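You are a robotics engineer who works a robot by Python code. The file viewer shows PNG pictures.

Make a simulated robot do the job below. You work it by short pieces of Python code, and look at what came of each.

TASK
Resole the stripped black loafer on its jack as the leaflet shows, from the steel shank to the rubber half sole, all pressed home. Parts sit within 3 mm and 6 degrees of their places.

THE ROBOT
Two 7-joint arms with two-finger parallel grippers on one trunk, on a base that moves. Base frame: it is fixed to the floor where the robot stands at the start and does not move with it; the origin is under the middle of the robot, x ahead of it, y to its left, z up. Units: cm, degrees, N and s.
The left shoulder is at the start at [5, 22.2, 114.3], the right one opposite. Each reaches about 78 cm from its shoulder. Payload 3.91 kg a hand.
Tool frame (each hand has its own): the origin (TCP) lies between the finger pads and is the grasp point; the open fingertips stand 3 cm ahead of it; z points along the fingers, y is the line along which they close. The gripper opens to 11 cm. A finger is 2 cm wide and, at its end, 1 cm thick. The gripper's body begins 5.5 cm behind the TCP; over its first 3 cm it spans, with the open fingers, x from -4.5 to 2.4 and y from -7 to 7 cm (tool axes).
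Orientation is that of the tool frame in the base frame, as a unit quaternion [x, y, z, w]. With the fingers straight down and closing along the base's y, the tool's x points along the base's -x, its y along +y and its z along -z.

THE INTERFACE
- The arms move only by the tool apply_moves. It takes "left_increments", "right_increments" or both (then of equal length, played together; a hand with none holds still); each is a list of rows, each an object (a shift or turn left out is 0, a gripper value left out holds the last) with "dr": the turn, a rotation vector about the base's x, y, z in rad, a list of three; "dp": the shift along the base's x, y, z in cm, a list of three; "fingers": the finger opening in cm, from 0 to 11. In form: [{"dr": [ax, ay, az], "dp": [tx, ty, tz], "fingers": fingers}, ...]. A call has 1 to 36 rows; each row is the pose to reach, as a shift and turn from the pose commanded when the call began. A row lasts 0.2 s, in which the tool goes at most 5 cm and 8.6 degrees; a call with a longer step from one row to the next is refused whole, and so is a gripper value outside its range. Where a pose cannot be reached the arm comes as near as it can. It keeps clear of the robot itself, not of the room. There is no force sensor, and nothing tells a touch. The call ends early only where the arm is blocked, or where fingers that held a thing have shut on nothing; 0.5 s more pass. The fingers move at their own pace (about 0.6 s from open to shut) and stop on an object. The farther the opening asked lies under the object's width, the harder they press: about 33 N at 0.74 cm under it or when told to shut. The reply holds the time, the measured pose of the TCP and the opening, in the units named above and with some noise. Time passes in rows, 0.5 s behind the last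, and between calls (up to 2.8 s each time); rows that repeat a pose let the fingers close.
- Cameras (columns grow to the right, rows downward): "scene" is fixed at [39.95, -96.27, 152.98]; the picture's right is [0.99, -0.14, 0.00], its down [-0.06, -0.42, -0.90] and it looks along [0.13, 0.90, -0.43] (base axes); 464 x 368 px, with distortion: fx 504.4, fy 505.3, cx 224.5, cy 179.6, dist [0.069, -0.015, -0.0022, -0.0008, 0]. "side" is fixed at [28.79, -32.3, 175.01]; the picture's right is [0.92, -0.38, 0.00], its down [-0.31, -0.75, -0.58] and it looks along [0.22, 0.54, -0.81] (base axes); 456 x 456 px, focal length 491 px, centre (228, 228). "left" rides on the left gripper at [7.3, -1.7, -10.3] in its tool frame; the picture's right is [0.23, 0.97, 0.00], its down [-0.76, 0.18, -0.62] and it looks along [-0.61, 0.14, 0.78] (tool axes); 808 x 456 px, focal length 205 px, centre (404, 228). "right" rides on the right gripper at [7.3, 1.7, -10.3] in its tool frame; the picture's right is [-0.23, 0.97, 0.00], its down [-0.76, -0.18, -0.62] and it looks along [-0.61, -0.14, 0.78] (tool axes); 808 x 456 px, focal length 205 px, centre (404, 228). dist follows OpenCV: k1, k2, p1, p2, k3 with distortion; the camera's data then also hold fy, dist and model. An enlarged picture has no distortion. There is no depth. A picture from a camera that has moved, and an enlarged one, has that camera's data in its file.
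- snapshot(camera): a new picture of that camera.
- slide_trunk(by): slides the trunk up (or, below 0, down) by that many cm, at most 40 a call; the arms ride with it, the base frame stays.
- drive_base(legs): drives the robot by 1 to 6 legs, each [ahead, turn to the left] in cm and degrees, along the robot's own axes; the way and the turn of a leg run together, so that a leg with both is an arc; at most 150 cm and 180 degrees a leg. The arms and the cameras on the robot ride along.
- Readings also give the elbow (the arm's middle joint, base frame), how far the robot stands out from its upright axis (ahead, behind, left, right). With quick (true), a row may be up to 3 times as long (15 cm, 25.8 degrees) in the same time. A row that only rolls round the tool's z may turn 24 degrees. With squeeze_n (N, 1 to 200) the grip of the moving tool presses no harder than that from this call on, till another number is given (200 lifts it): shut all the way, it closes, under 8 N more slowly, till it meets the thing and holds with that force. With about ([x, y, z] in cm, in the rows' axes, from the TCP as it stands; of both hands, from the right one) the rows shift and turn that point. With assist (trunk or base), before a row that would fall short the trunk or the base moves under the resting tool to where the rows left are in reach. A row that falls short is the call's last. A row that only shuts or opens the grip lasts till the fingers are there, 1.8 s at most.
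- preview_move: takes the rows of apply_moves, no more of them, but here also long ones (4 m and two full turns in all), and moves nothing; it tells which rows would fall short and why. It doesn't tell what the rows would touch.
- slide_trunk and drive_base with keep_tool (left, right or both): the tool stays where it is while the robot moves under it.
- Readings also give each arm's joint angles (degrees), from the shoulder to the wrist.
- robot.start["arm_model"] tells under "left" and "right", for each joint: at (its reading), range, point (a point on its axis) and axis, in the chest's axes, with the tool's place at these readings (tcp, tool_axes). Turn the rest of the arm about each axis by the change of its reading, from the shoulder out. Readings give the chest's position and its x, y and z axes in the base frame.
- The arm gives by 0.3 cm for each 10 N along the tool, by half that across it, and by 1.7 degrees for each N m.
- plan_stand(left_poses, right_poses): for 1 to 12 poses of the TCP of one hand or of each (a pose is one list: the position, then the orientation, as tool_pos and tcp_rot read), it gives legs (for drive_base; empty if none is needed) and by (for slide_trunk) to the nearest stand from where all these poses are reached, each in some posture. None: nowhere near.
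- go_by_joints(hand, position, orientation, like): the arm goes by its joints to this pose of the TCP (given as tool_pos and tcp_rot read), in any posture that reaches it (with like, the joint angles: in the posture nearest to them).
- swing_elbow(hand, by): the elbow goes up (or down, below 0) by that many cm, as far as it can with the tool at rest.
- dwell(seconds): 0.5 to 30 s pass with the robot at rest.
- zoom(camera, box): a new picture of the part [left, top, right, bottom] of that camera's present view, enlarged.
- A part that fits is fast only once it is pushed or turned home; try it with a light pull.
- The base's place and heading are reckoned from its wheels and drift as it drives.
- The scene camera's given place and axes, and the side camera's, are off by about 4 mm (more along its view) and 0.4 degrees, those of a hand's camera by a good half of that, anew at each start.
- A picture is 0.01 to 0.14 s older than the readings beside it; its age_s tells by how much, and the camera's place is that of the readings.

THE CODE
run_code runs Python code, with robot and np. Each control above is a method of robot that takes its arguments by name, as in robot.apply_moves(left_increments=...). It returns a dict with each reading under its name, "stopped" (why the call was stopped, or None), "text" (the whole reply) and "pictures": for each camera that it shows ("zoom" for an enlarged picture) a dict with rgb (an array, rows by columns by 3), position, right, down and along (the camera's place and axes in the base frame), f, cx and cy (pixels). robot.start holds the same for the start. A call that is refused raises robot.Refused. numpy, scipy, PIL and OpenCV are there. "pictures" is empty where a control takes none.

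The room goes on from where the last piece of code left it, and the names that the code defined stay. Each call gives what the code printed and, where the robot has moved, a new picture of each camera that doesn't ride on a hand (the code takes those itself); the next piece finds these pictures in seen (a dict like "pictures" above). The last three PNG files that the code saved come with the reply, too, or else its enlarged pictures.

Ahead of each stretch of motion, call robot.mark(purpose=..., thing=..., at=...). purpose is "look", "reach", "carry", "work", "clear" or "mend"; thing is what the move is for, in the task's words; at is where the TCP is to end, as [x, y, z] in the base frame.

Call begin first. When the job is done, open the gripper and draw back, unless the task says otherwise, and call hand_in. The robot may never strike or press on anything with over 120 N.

Request:
begin()

```text
The code runs in /workdir/runs/start0.
clock: 0.0
left_tool_pos: [43.82, 29.21, 117.26]
left_tcp_rot: [0.0, 1.0, 0.001, 0.0]
left_width: 11.02
left_joint angles: [-32.7, 135.6, 47.5, 87.7, 126.9, -95.3, 30.0]
left_elbow: [18.25, 42.37, 132.36]
right_tool_pos: [32.19, -11.47, 118.61]
right_tcp_rot: [-0.001, 1.0, 0.001, 0.0]
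right_width: 10.96
right_joint angles: [111.1, 33.0, -66.5, 108.8, -59.2, 115.2, -93.3]
right_elbow: [29.03, -36.88, 124.54]
trunk travel left (down, up): [-38.5, 9.7]
robot x, y, heading: [-0.29, -0.03, 0.1]
stands out: [48.4, 29.3, 49.4, 43.6]
chest position: [0.0, -0.07, 114.25]
chest axes: [[1.0, 0.0, 0.0], [0.0, 1.0, 0.0], [0.0, 0.0, 1.0]]
at 0 s; pictures: scene, side
```

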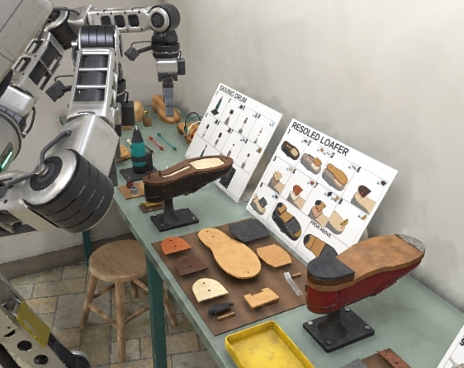

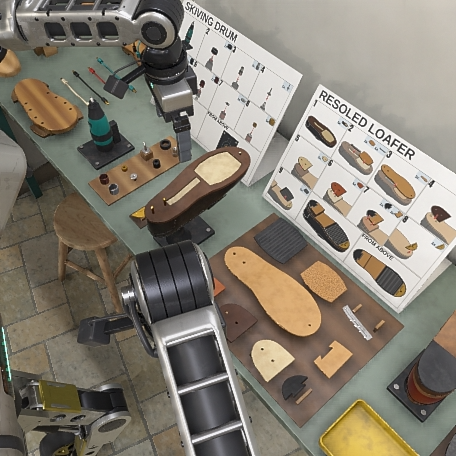

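```python
import numpy as np
from PIL import Image
def sv(p,name,scale=1):
    im=Image.fromarray(p['rgb'].astype(np.uint8))
    if scale!=1: im=im.resize((int(im.width*scale),int(im.height*scale)),Image.LANCZOS)
    im.save(name)
print(robot.start.keys())
r=robot.zoom(camera='side',box=[260,80,456,320]); print(r['text']); p=r['pictures']['zoom']; print(p['rgb'].shape, {k:v for k,v in p.items() if k!='rgb'})
sv(p,'a.png')
r=robot.zoom(camera='scene',box=[240,110,410,270]); sv(r['pictures']['zoom'],'b.png')
```

```text
dict_keys(['stopped', 'text', 'clock', 'left_tool_pos', 'left_tcp_rot', 'left_width', 'left_joint angles', 'left_elbow', 'right_tool_pos', 'right_tcp_rot', 'right_width', 'right_joint angles', 'right_elbow', 'trunk travel left (down, up)', 'robot x, y, heading', 'stands out', 'chest position', 'chest axes', 'pictures', 'arm_model'])
1.90 times; it has an f, cx and cy of its own
(456, 456, 3) {'position': array([ 28.79, -32.3 , 175.01]), 'right': array([ 0.9235, -0.3836,  0.    ]), 'down': array([-0.3125, -0.7524, -0.5799]), 'along': array([ 0.2224,  0.5355, -0.8147]), 'f': 933.0, 'cx': 22.8, 'cy': 281.2, 'age_s': 0.113}
at 0 s; pictures: a.png, b.png
```

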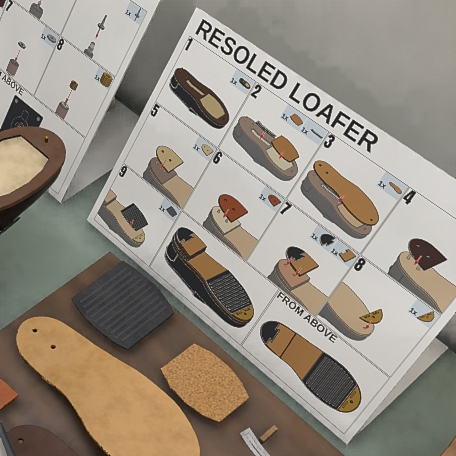

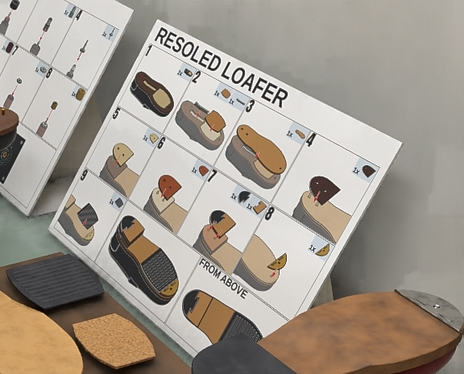

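```python
def Z(cam,box,name=None,scale=2):
    r=robot.zoom(camera=cam,box=box); p=r['pictures']['zoom']
    if name: sv(p,name,scale)
    return p
Z('side',[300,100,376,176],'a.png');Z('side',[365,135,441,211],'b.png');Z('side',[396,175,456,245],'c.png')
```

```text
at 0 s; pictures: a.png, b.png, c.png
```

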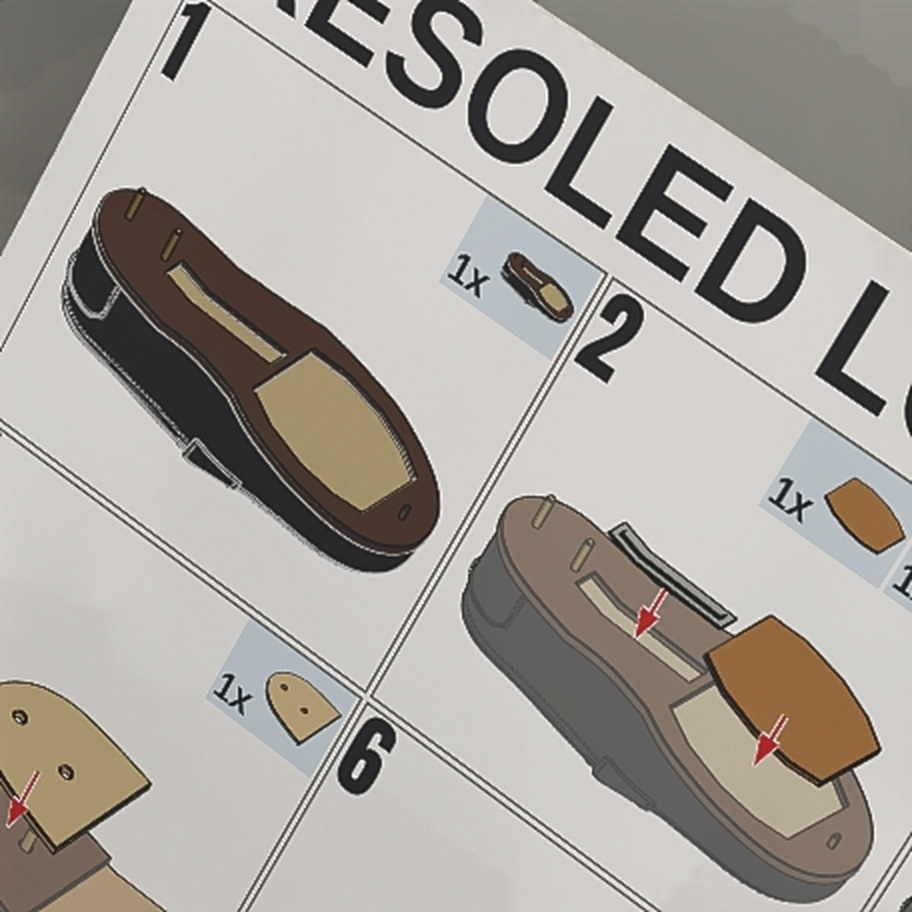

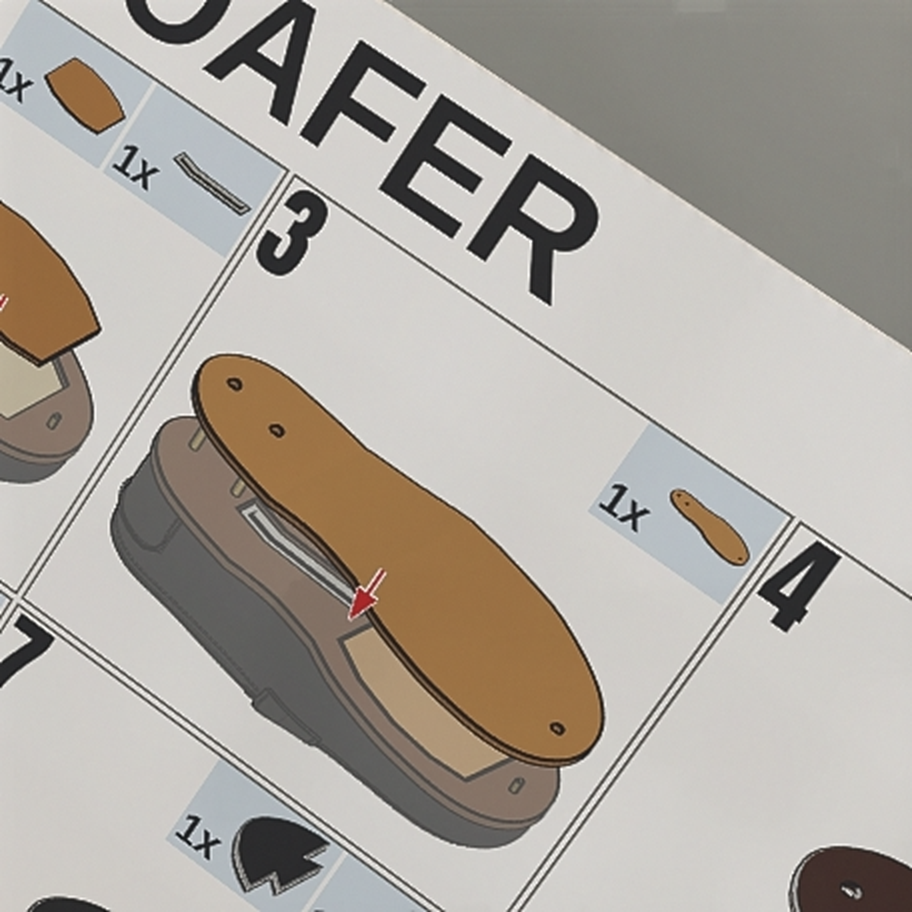

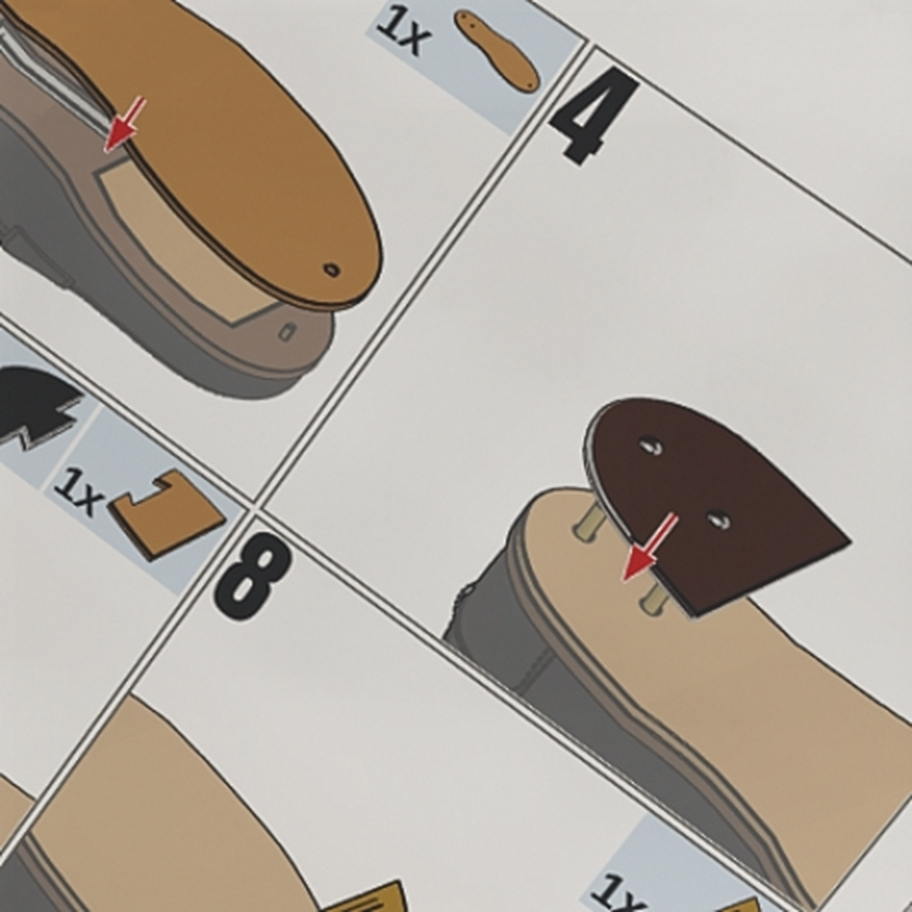

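```python
Z('side',[280,145,356,221],'a.png');Z('side',[352,195,428,271],'b.png');Z('side',[345,230,421,306],'c.png')
```

```text
at 0 s; pictures: a.png, b.png, c.png
```

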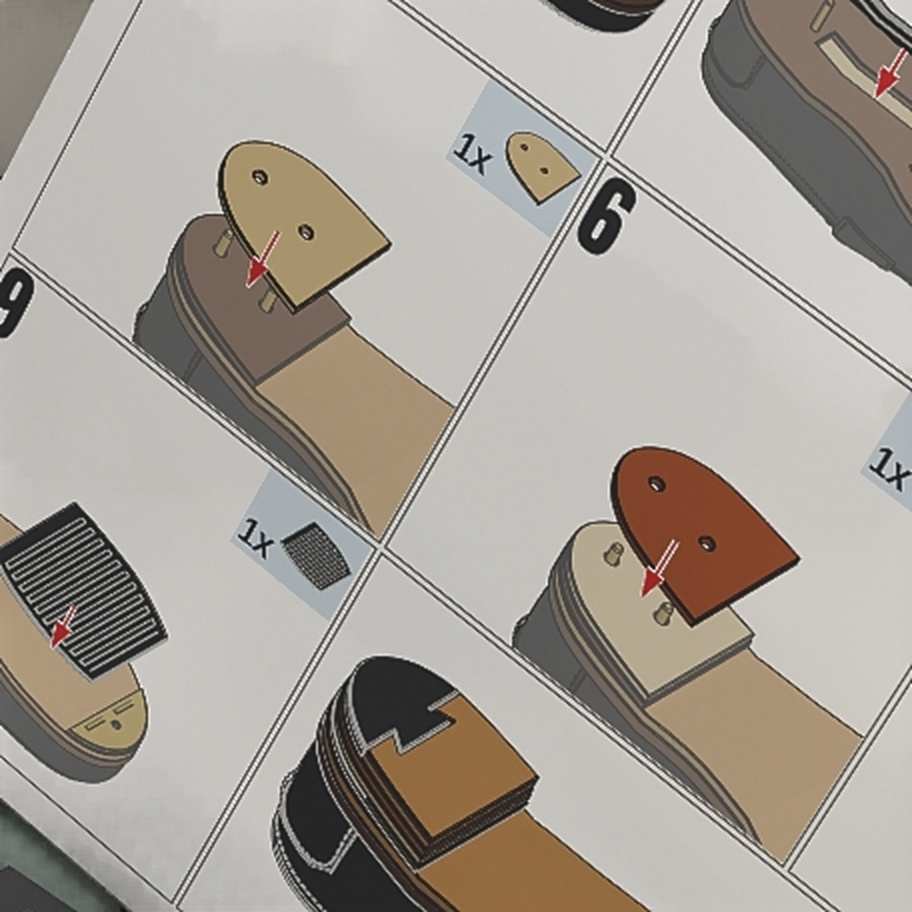

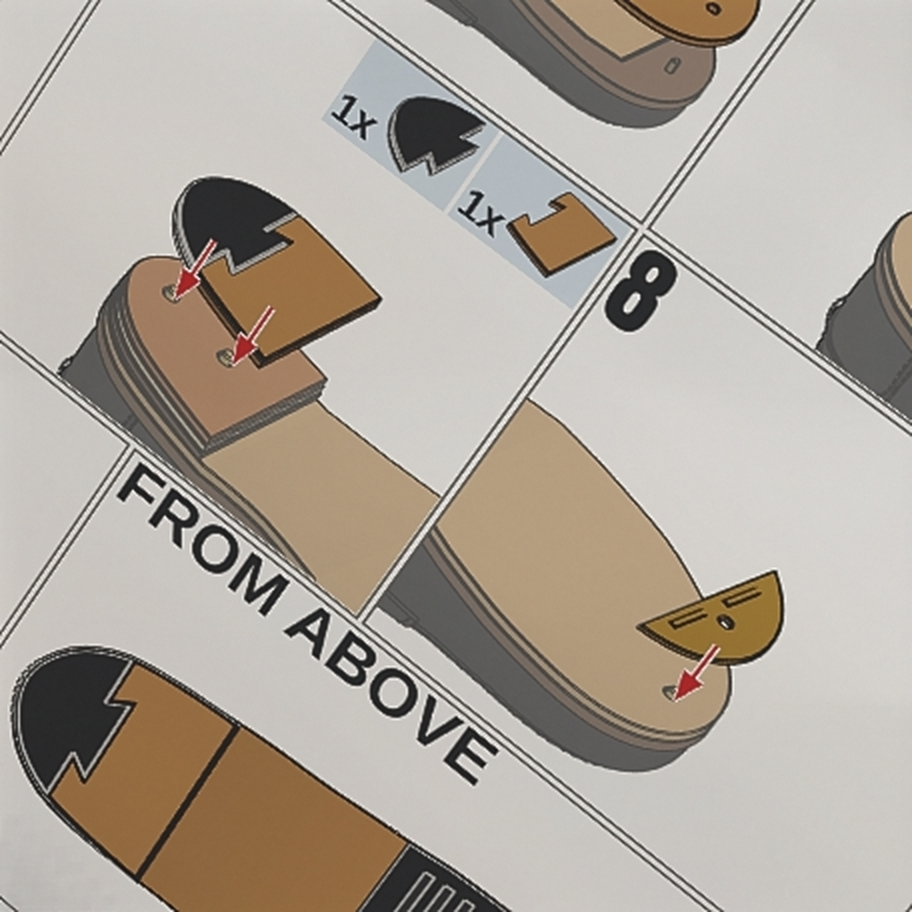

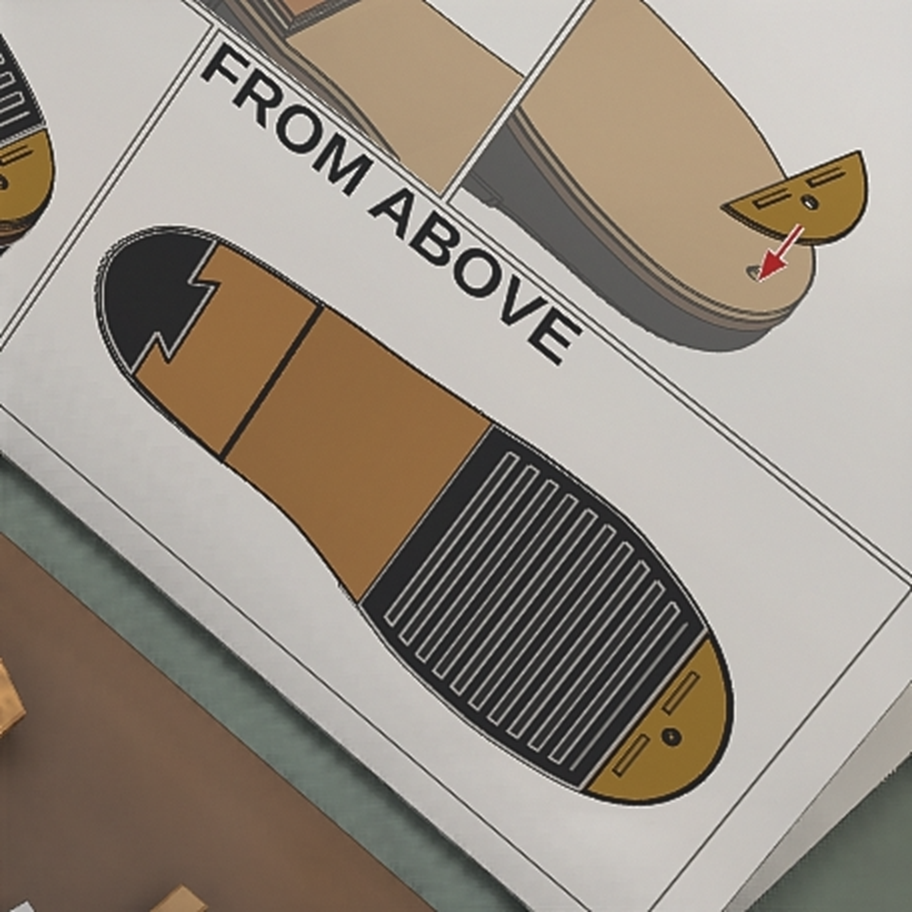

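```python
Z('side',[200,205,420,425],'a.png');Z('side',[125,125,265,265],'b.png');Z('scene',[135,140,325,340],'c.png')
```

```text
at 0 s; pictures: a.png, b.png, c.png
```

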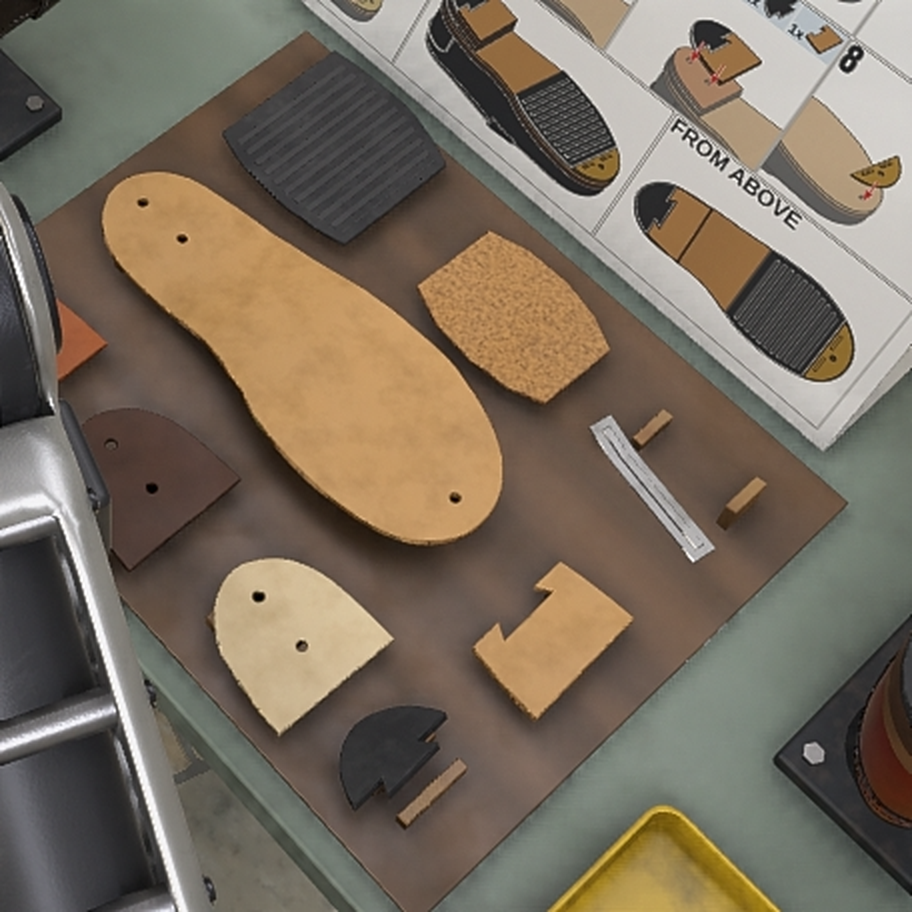

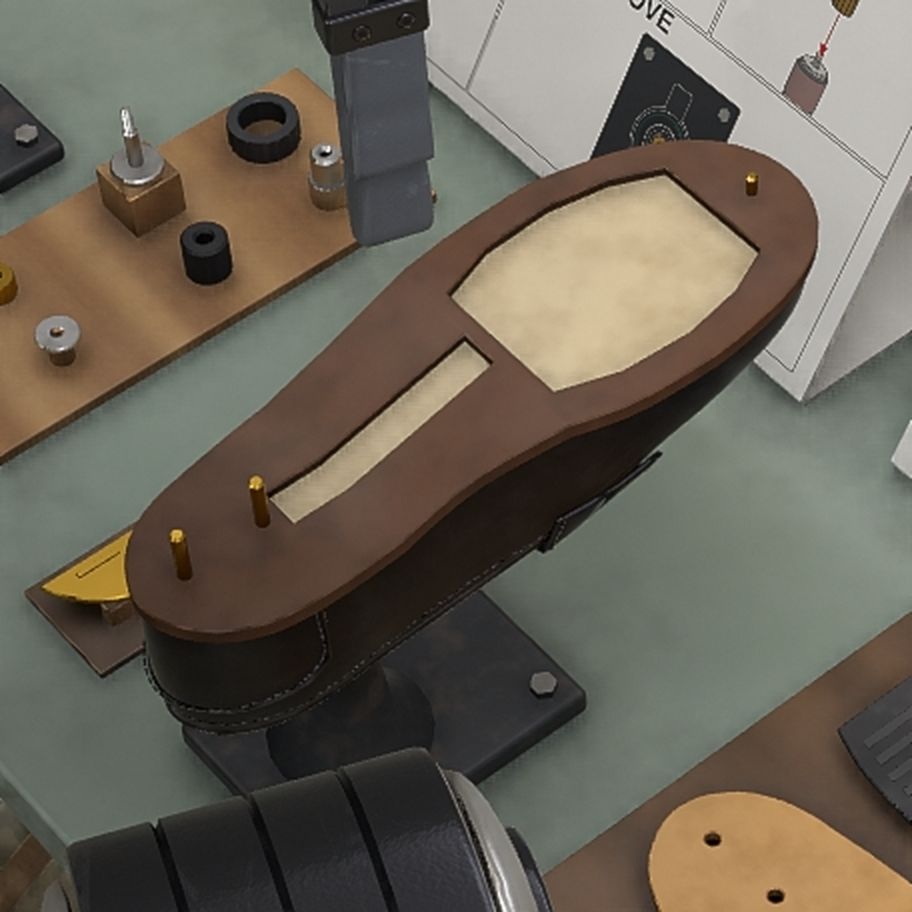

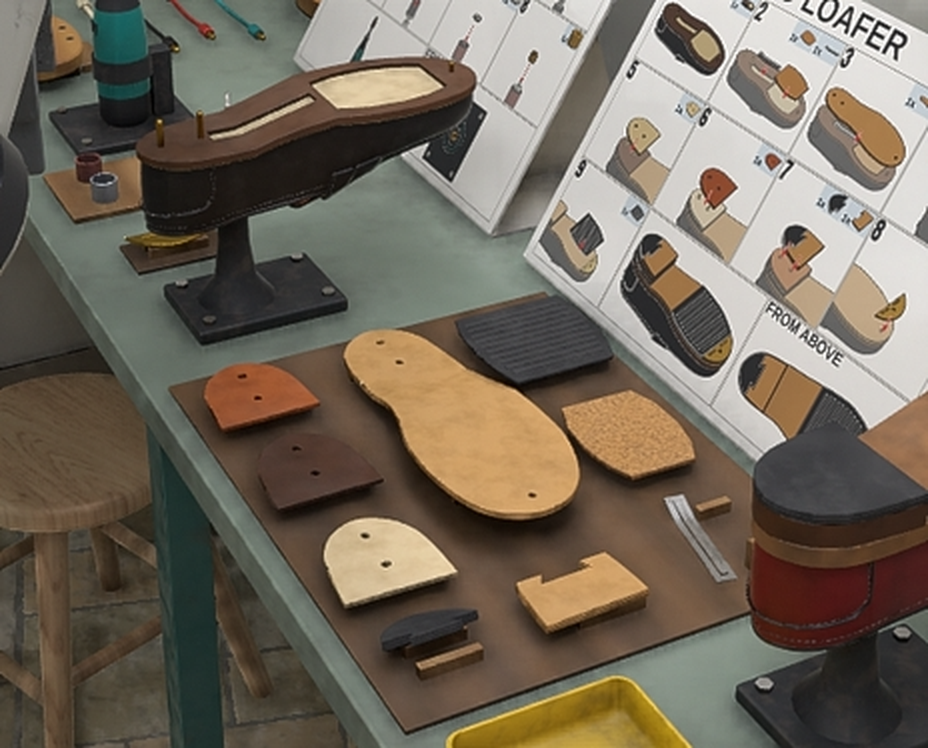

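```python
for c in ['left','right']:
    r=robot.snapshot(camera=c); sv(r['pictures'][c],c+'.png',1.5)
Z('side',[290,190,366,266],'c.png')
print(robot.start['arm_model'])
```

```text
{'left': {'at': [-32.71, 135.6, 47.49, 87.69, 126.9, -95.34, 30.02], 'range': [[-66.0, 170.0], [-23.0, 147.0], [-147.0, 147.0], [2.0, 144.0], [-164.0, 164.0], [-115.0, 115.0], [-172.0, 172.0]], 'point': [[5.0, 15.78, 0.0], [5.0, 22.22, 0.0], [8.45, 28.47, 5.37], [18.18, 41.99, 18.03], [26.83, 38.84, 20.08], [43.72, 29.09, 21.91], [43.72, 29.09, 16.41]], 'axis': [[0.0, -1.0, 0.0], [0.8415, 0.0, -0.5403], [-0.386, -0.6997, -0.6012], [0.3648, 0.4828, -0.7961], [-0.8622, 0.498, -0.0931], [-0.5001, -0.8659, -0.0001], [-0.0001, -0.0001, 1.0]], 'slides': [False, False, False, False, False, False, False], 'tcp': [43.72, 29.09, 2.91], 'tool_axes': [[-1.0, -0.0002, -0.0001], [-0.0002, 1.0, 0.0001], [0.0001, 0.0001, -1.0]]}, 'right': {'at': [111.09, 33.03, -66.51, 108.81, -59.17, 115.16, -93.34], 'range': [[-66.0, 170.0], [-23.0, 147.0], [-147.0, 147.0], [2.0, 144.0], [-164.0, 164.0], [-115.0, 115.0], [-172.0, 172.0]], 'point': [[5.0, -15.78, 0.0], [5.0, -22.22, 0.0], [11.98, -27.09, 2.69], [28.92, -36.91, 10.08], [31.11, -29.12, 14.93], [32.16, -11.42, 23.25], [32.15, -11.42, 17.75]], 'axis': [[0.0, -1.0, 0.0], [0.3598, 0.0, -0.933], [0.7822, -0.5451, 0.3017], [-0.5327, -0.3342, 0.7775], [0.0536, 0.9036, 0.4251], [-0.9983, 0.0589, 0.0005], [-0.0005, -0.0001, -1.0]], 'slides': [False, False, False, False, False, False, False], 'tcp': [32.15, -11.42, 4.25], 'tool_axes': [[-1.0, 0.0007, 0.0005], [0.0007, 1.0, -0.0001], [-0.0005, -0.0001, -1.0]]}}
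at 0 s; pictures: left.png, right.png, c.png
```

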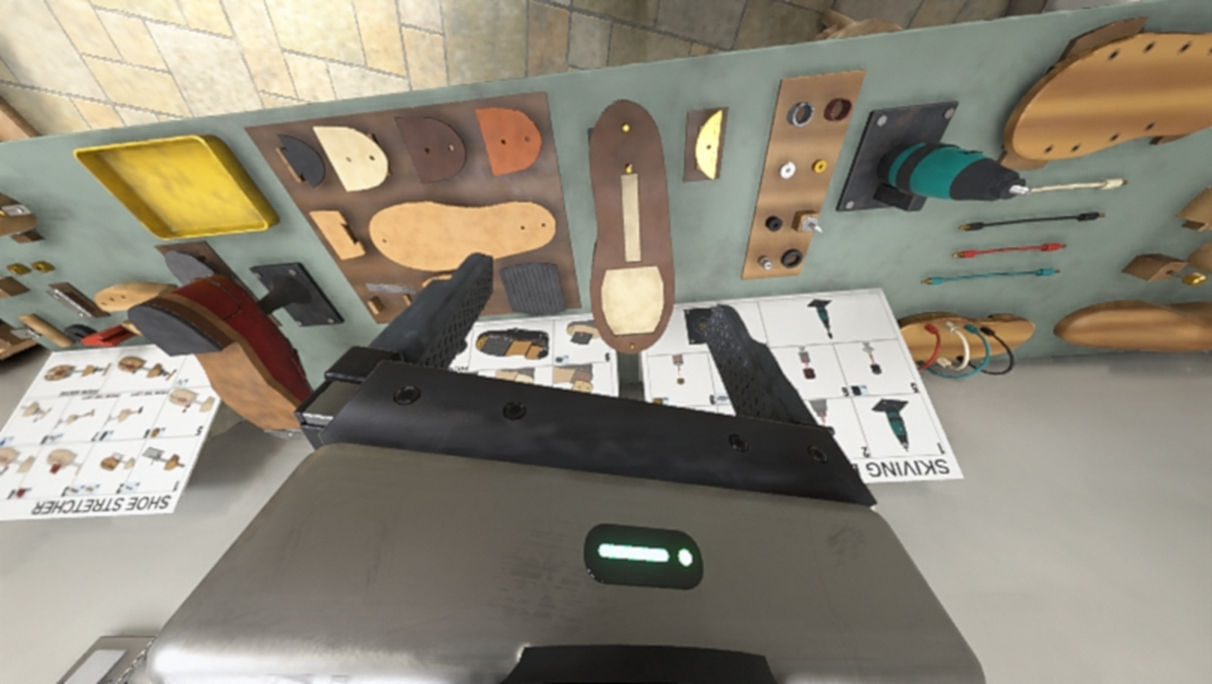

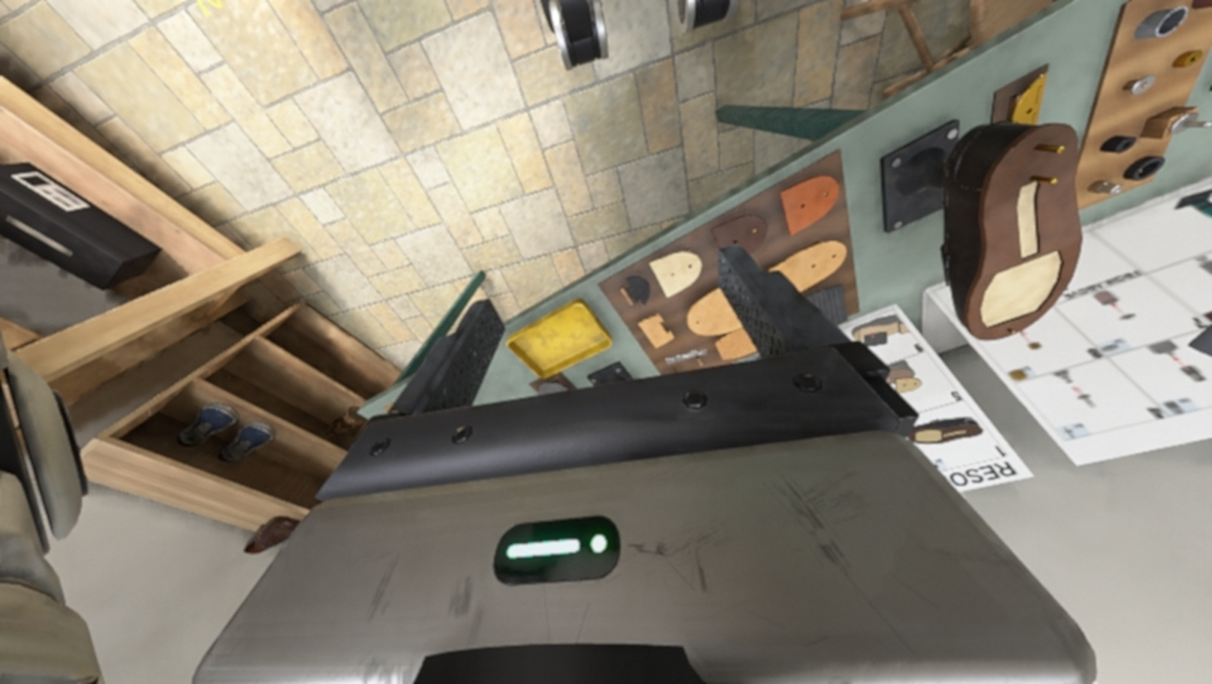

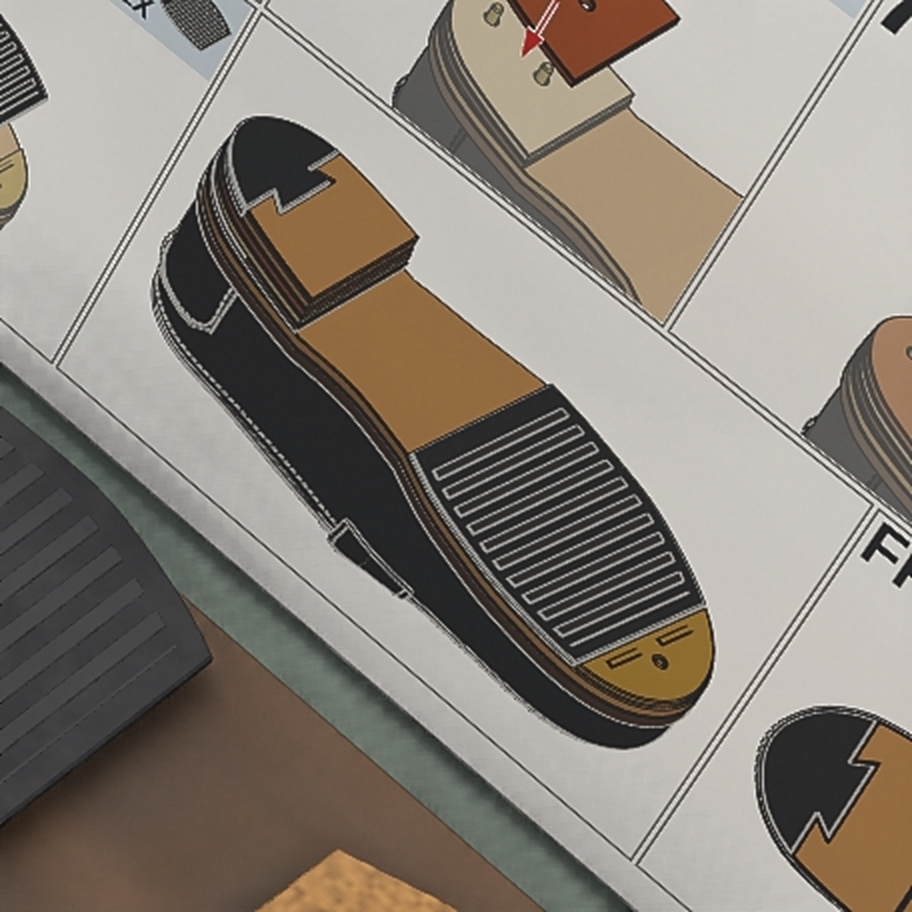

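```python
P={}
P['sh_side']=Z('side',[324,288,400,364],'a.png');P['sh_scene']=Z('scene',[255,250,332,311],'b.png');P['sh_left']=Z('left',[210,160,344,236],'c.png',1.5)
for k in P: print(k,P[k]['rgb'].shape,{a:b for a,b in P[k].items() if a!='rgb'})
```

```text
sh_side (456, 456, 3) {'position': array([ 28.79, -32.3 , 175.01]), 'right': array([ 0.9235, -0.3836,  0.    ]), 'down': array([-0.3125, -0.7524, -0.5799]), 'along': array([ 0.2224,  0.5355, -0.8147]), 'f': 2946.2, 'cx': -576.0, 'cy': -360.0, 'age_s': 0.113}
sh_scene (374, 464, 3) {'position': array([ 39.95, -96.27, 152.98]), 'right': array([ 0.99  , -0.1408,  0.    ]), 'down': array([-0.0601, -0.4222, -0.9045]), 'along': array([ 0.1274,  0.8955, -0.4264]), 'f': 3051.4, 'cx': -184.3, 'cy': -420.8, 'age_s': 0.108}
sh_left (456, 808, 3) {'position': array([ 36.51,  27.49, 127.59]), 'right': array([-0.2256,  0.9742,  0.0012]), 'down': array([0.7624, 0.1758, 0.6227]), 'along': array([ 0.6065,  0.1414, -0.7824]), 'f': 1228.0, 'cx': 1166.0, 'cy': 408.0, 'age_s': 0.103}
at 0 s; pictures: a.png, b.png, c.png
```

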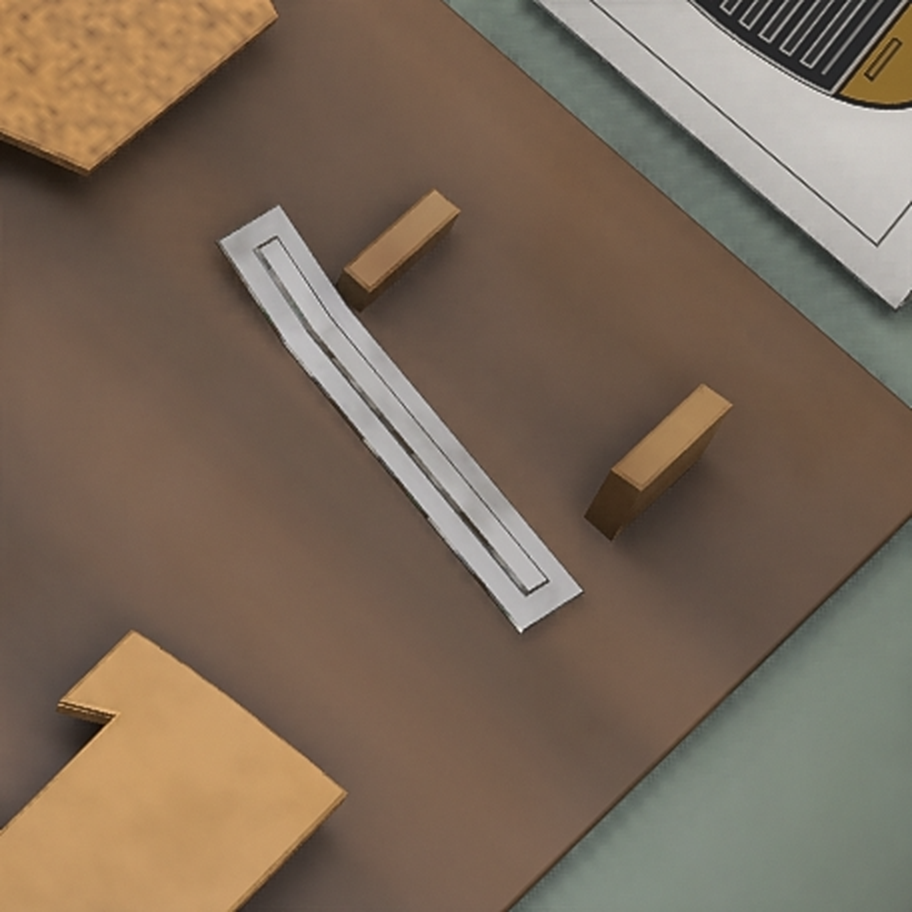

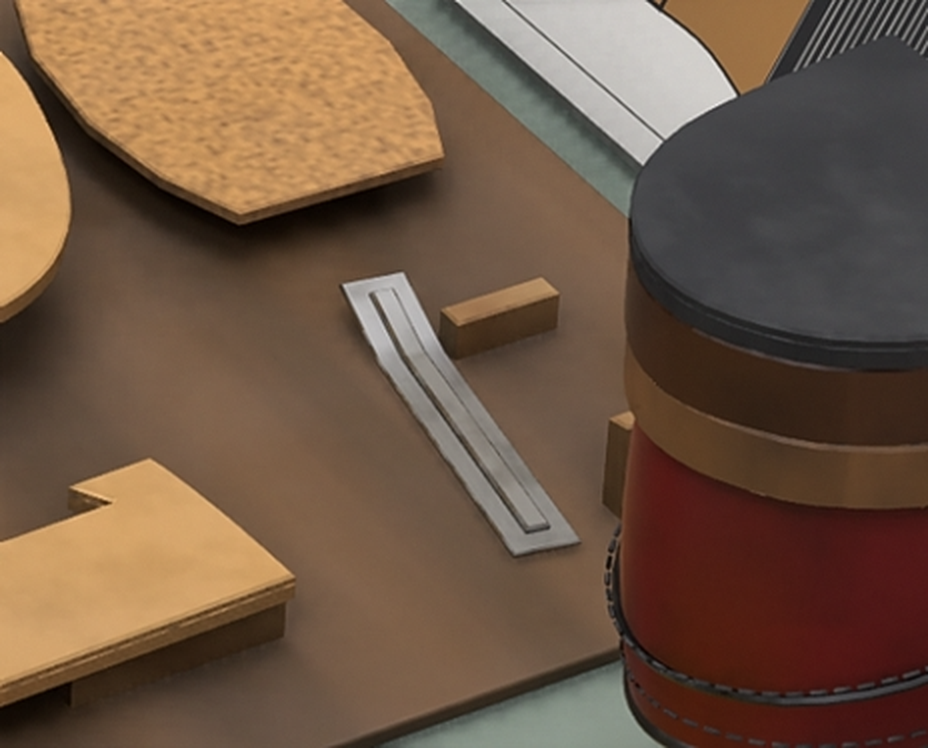

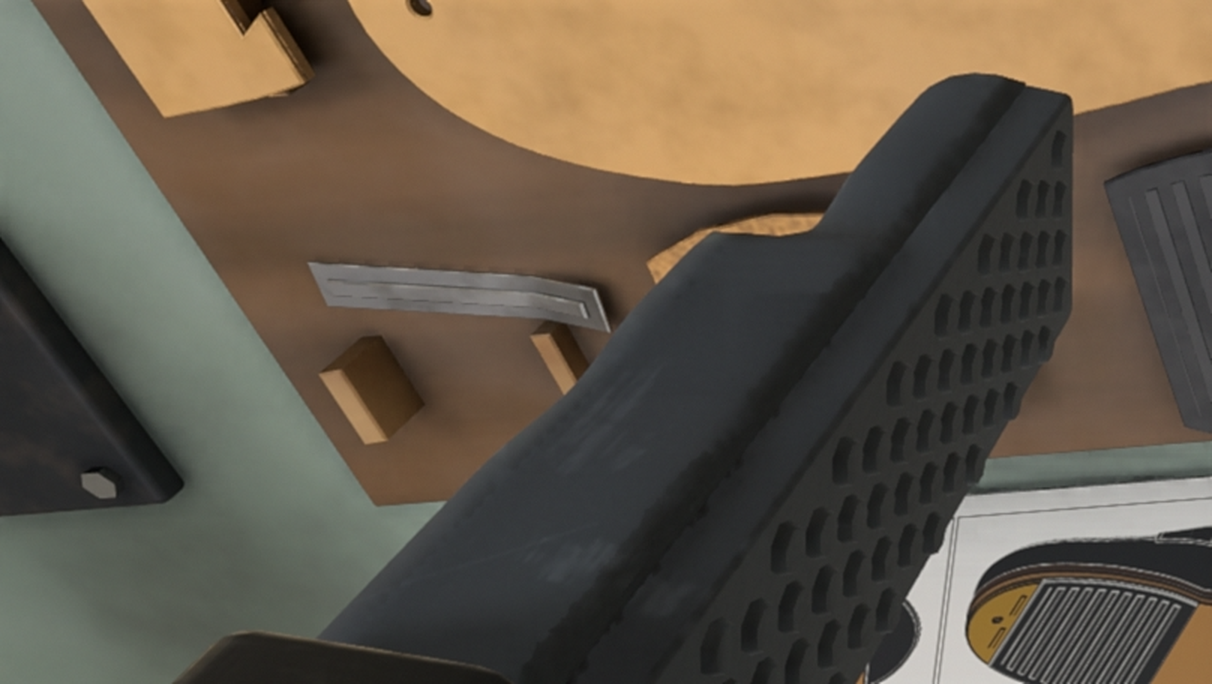

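```python
P['tp_side']=Z('side',[276,335,356,415],'a.png');P['tp_scene']=Z('scene',[205,272,285,335],'b.png');P['tp_left']=Z('left',[160,80,310,180],'c.png',1.5)
```

```text
at 0 s; pictures: a.png, b.png, c.png
```

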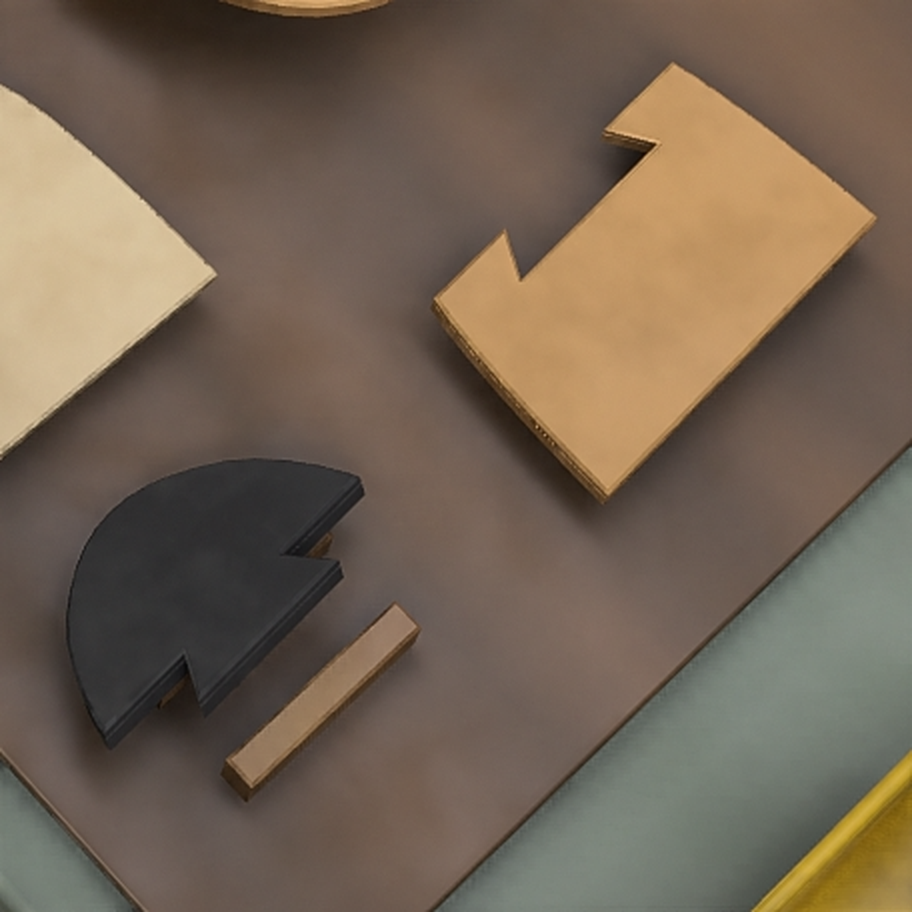

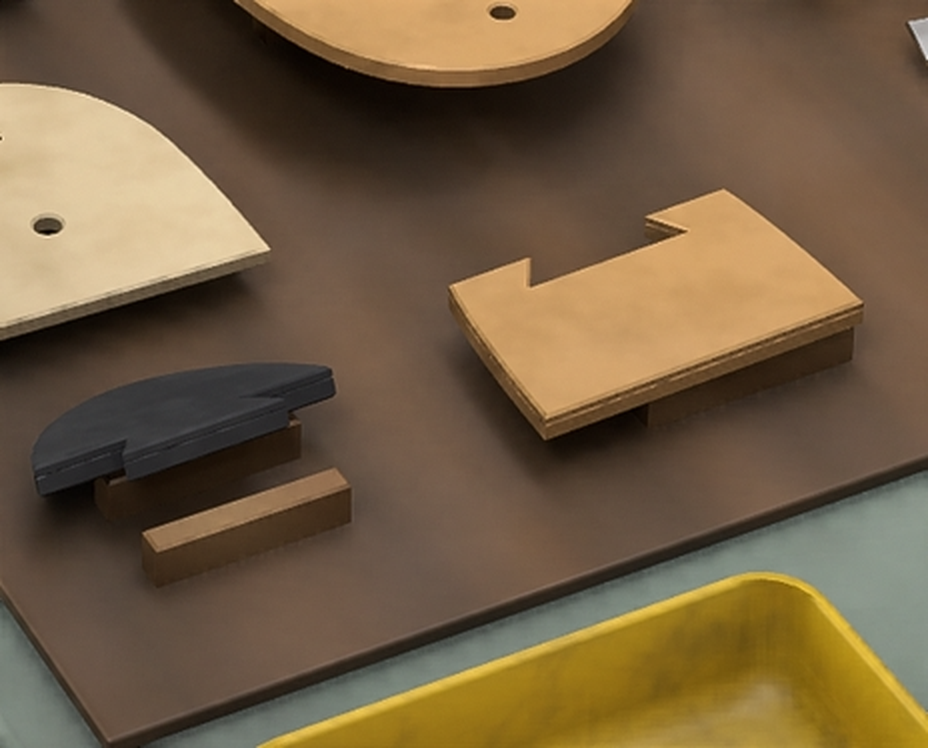

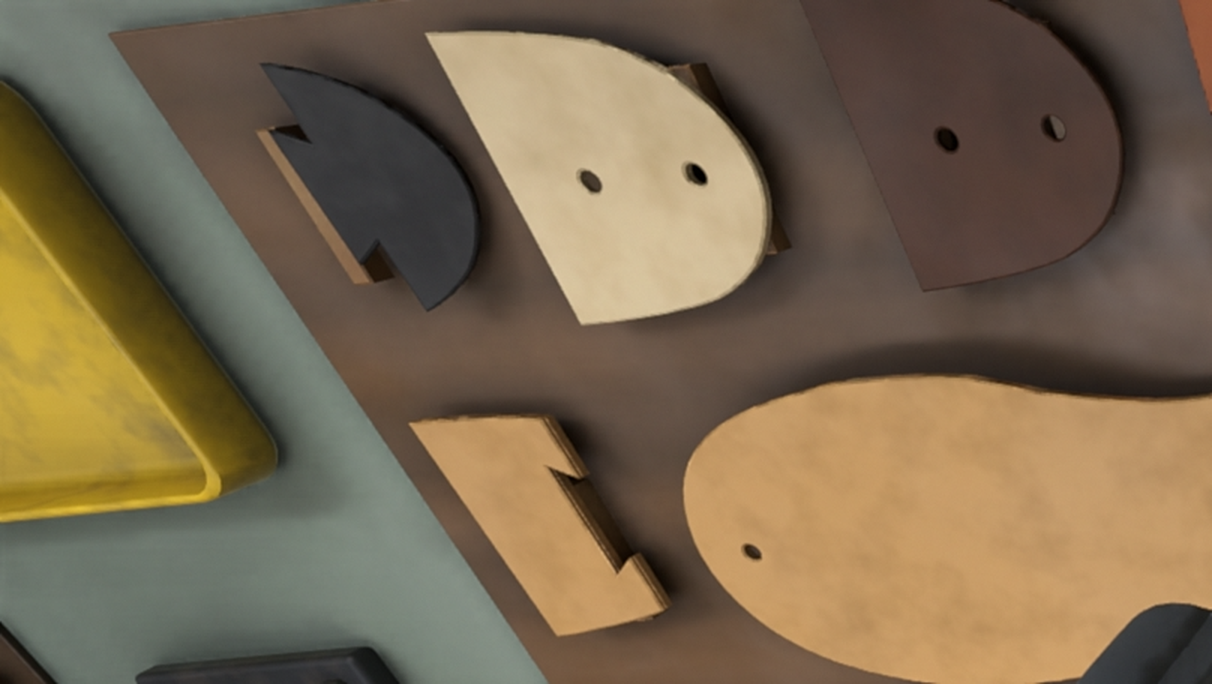

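```python
import cv2, pickle, time
from scipy.spatial.transform import Rotation as Rot
from scipy.optimize import least_squares
from PIL import ImageDraw
SZ={'side':(456,456),'scene':(464,368),'left':(808,456),'right':(808,456)}
F0={'side':491.03,'scene':505.,'left':204.67,'right':204.67}
def Rof(p):
    R=np.array([p['right'],p['down'],p['along']],float)
    u,s,vt=np.linalg.svd(R); return u@vt
def mosaic(cam,box,k=6):
    W,H=SZ[cam]; w,h=W/k,H/k
    nx=max(1,int(np.ceil((box[2]-box[0]-w)/(w*0.9)))+1); ny=max(1,int(np.ceil((box[3]-box[1]-h)/(h*0.9)))+1)
    xs=np.linspace(box[0],max(box[0],box[2]-w),nx); ys=np.linspace(box[1],max(box[1],box[3]-h),ny)
    tiles=[robot.zoom(camera=cam,box=[float(x),float(y),float(min(W,x+w)),float(min(H,y+h))])['pictures']['zoom'] for y in ys for x in xs]
    f=F0[cam]*k
    x0=min(-t['cx']/t['f'] for t in tiles);x1=max((t['rgb'].shape[1]-t['cx'])/t['f'] for t in tiles)
    y0=min(-t['cy']/t['f'] for t in tiles);y1=max((t['rgb'].shape[0]-t['cy'])/t['f'] for t in tiles)
    cx=-np.floor(x0*f);cy=-np.floor(y0*f);MW=int(x1*f+cx);MH=int(y1*f+cy)
    acc=np.zeros((MH,MW,3),np.float32);wt=np.zeros((MH,MW),np.float32)
    for t in tiles:
        s=f/t['f']; A=np.array([[s,0,s*(0.5-t['cx'])+cx-0.5],[0,s,s*(0.5-t['cy'])+cy-0.5]])
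        hh,ww=t['rgb'].shape[:2]
        m=np.outer(np.minimum(np.arange(hh)+1,hh-np.arange(hh)),np.minimum(np.arange(ww)+1,ww-np.arange(ww))).astype(np.float32)
        mm=cv2.warpAffine(m,A,(MW,MH)); acc+=cv2.warpAffine(t['rgb'].astype(np.float32),A,(MW,MH),flags=cv2.INTER_CUBIC,borderMode=cv2.BORDER_REPLICATE)*mm[...,None]; wt+=mm
    rgb=np.clip(acc/np.maximum(wt,1e-6)[...,None],0,255).astype(np.uint8)
    out=dict(rgb=rgb,f=f,cx=cx,cy=cy,cam=cam)
    for kk in ['position','right','down','along']: out[kk]=np.mean([t[kk] for t in tiles],0)
    out['sd']=np.std([t['position'] for t in tiles],0); out['n']=len(tiles)
    return out
t0=time.time()
M={}
M['side']=mosaic('side',[120,135,420,435])
M['scene']=mosaic('scene',[130,145,325,345])
M['left']=mosaic('left',[155,55,500,245])
M['right']=mosaic('right',[390,35,740,260])
for k,m in M.items(): print(k,m['rgb'].shape,m['n'],m['sd'],m['position'],m['f'],m['cx'],m['cy'])
print(time.time()-t0)
sv(M['side'],'a.png');sv(M['scene'],'b.png');sv(M['left'],'c.png')
```

```text
side (1799, 1799, 3) 25 [3.55271368e-15 1.42108547e-14 1.13686838e-13] [ 28.79 -32.3  175.01] 2946.18 648.0 558.0
scene (1203, 1168, 3) 12 [7.10542736e-15 0.00000000e+00 0.00000000e+00] [ 39.95 -96.27 152.98] 3030.0 566.0 211.0
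left (1141, 2070, 3) 9 [0.00000000e+00 3.55271368e-15 1.42108547e-14] [ 36.51  27.49 127.59] 1228.02 1494.0 1039.0
right (1351, 2101, 3) 12 [3.55271368e-15 1.77635684e-15 2.84217094e-14] [ 24.83  -9.71 128.92] 1228.02 85.0 1159.0
45.35688042640686
at 0 s; pictures: a.png, b.png
```

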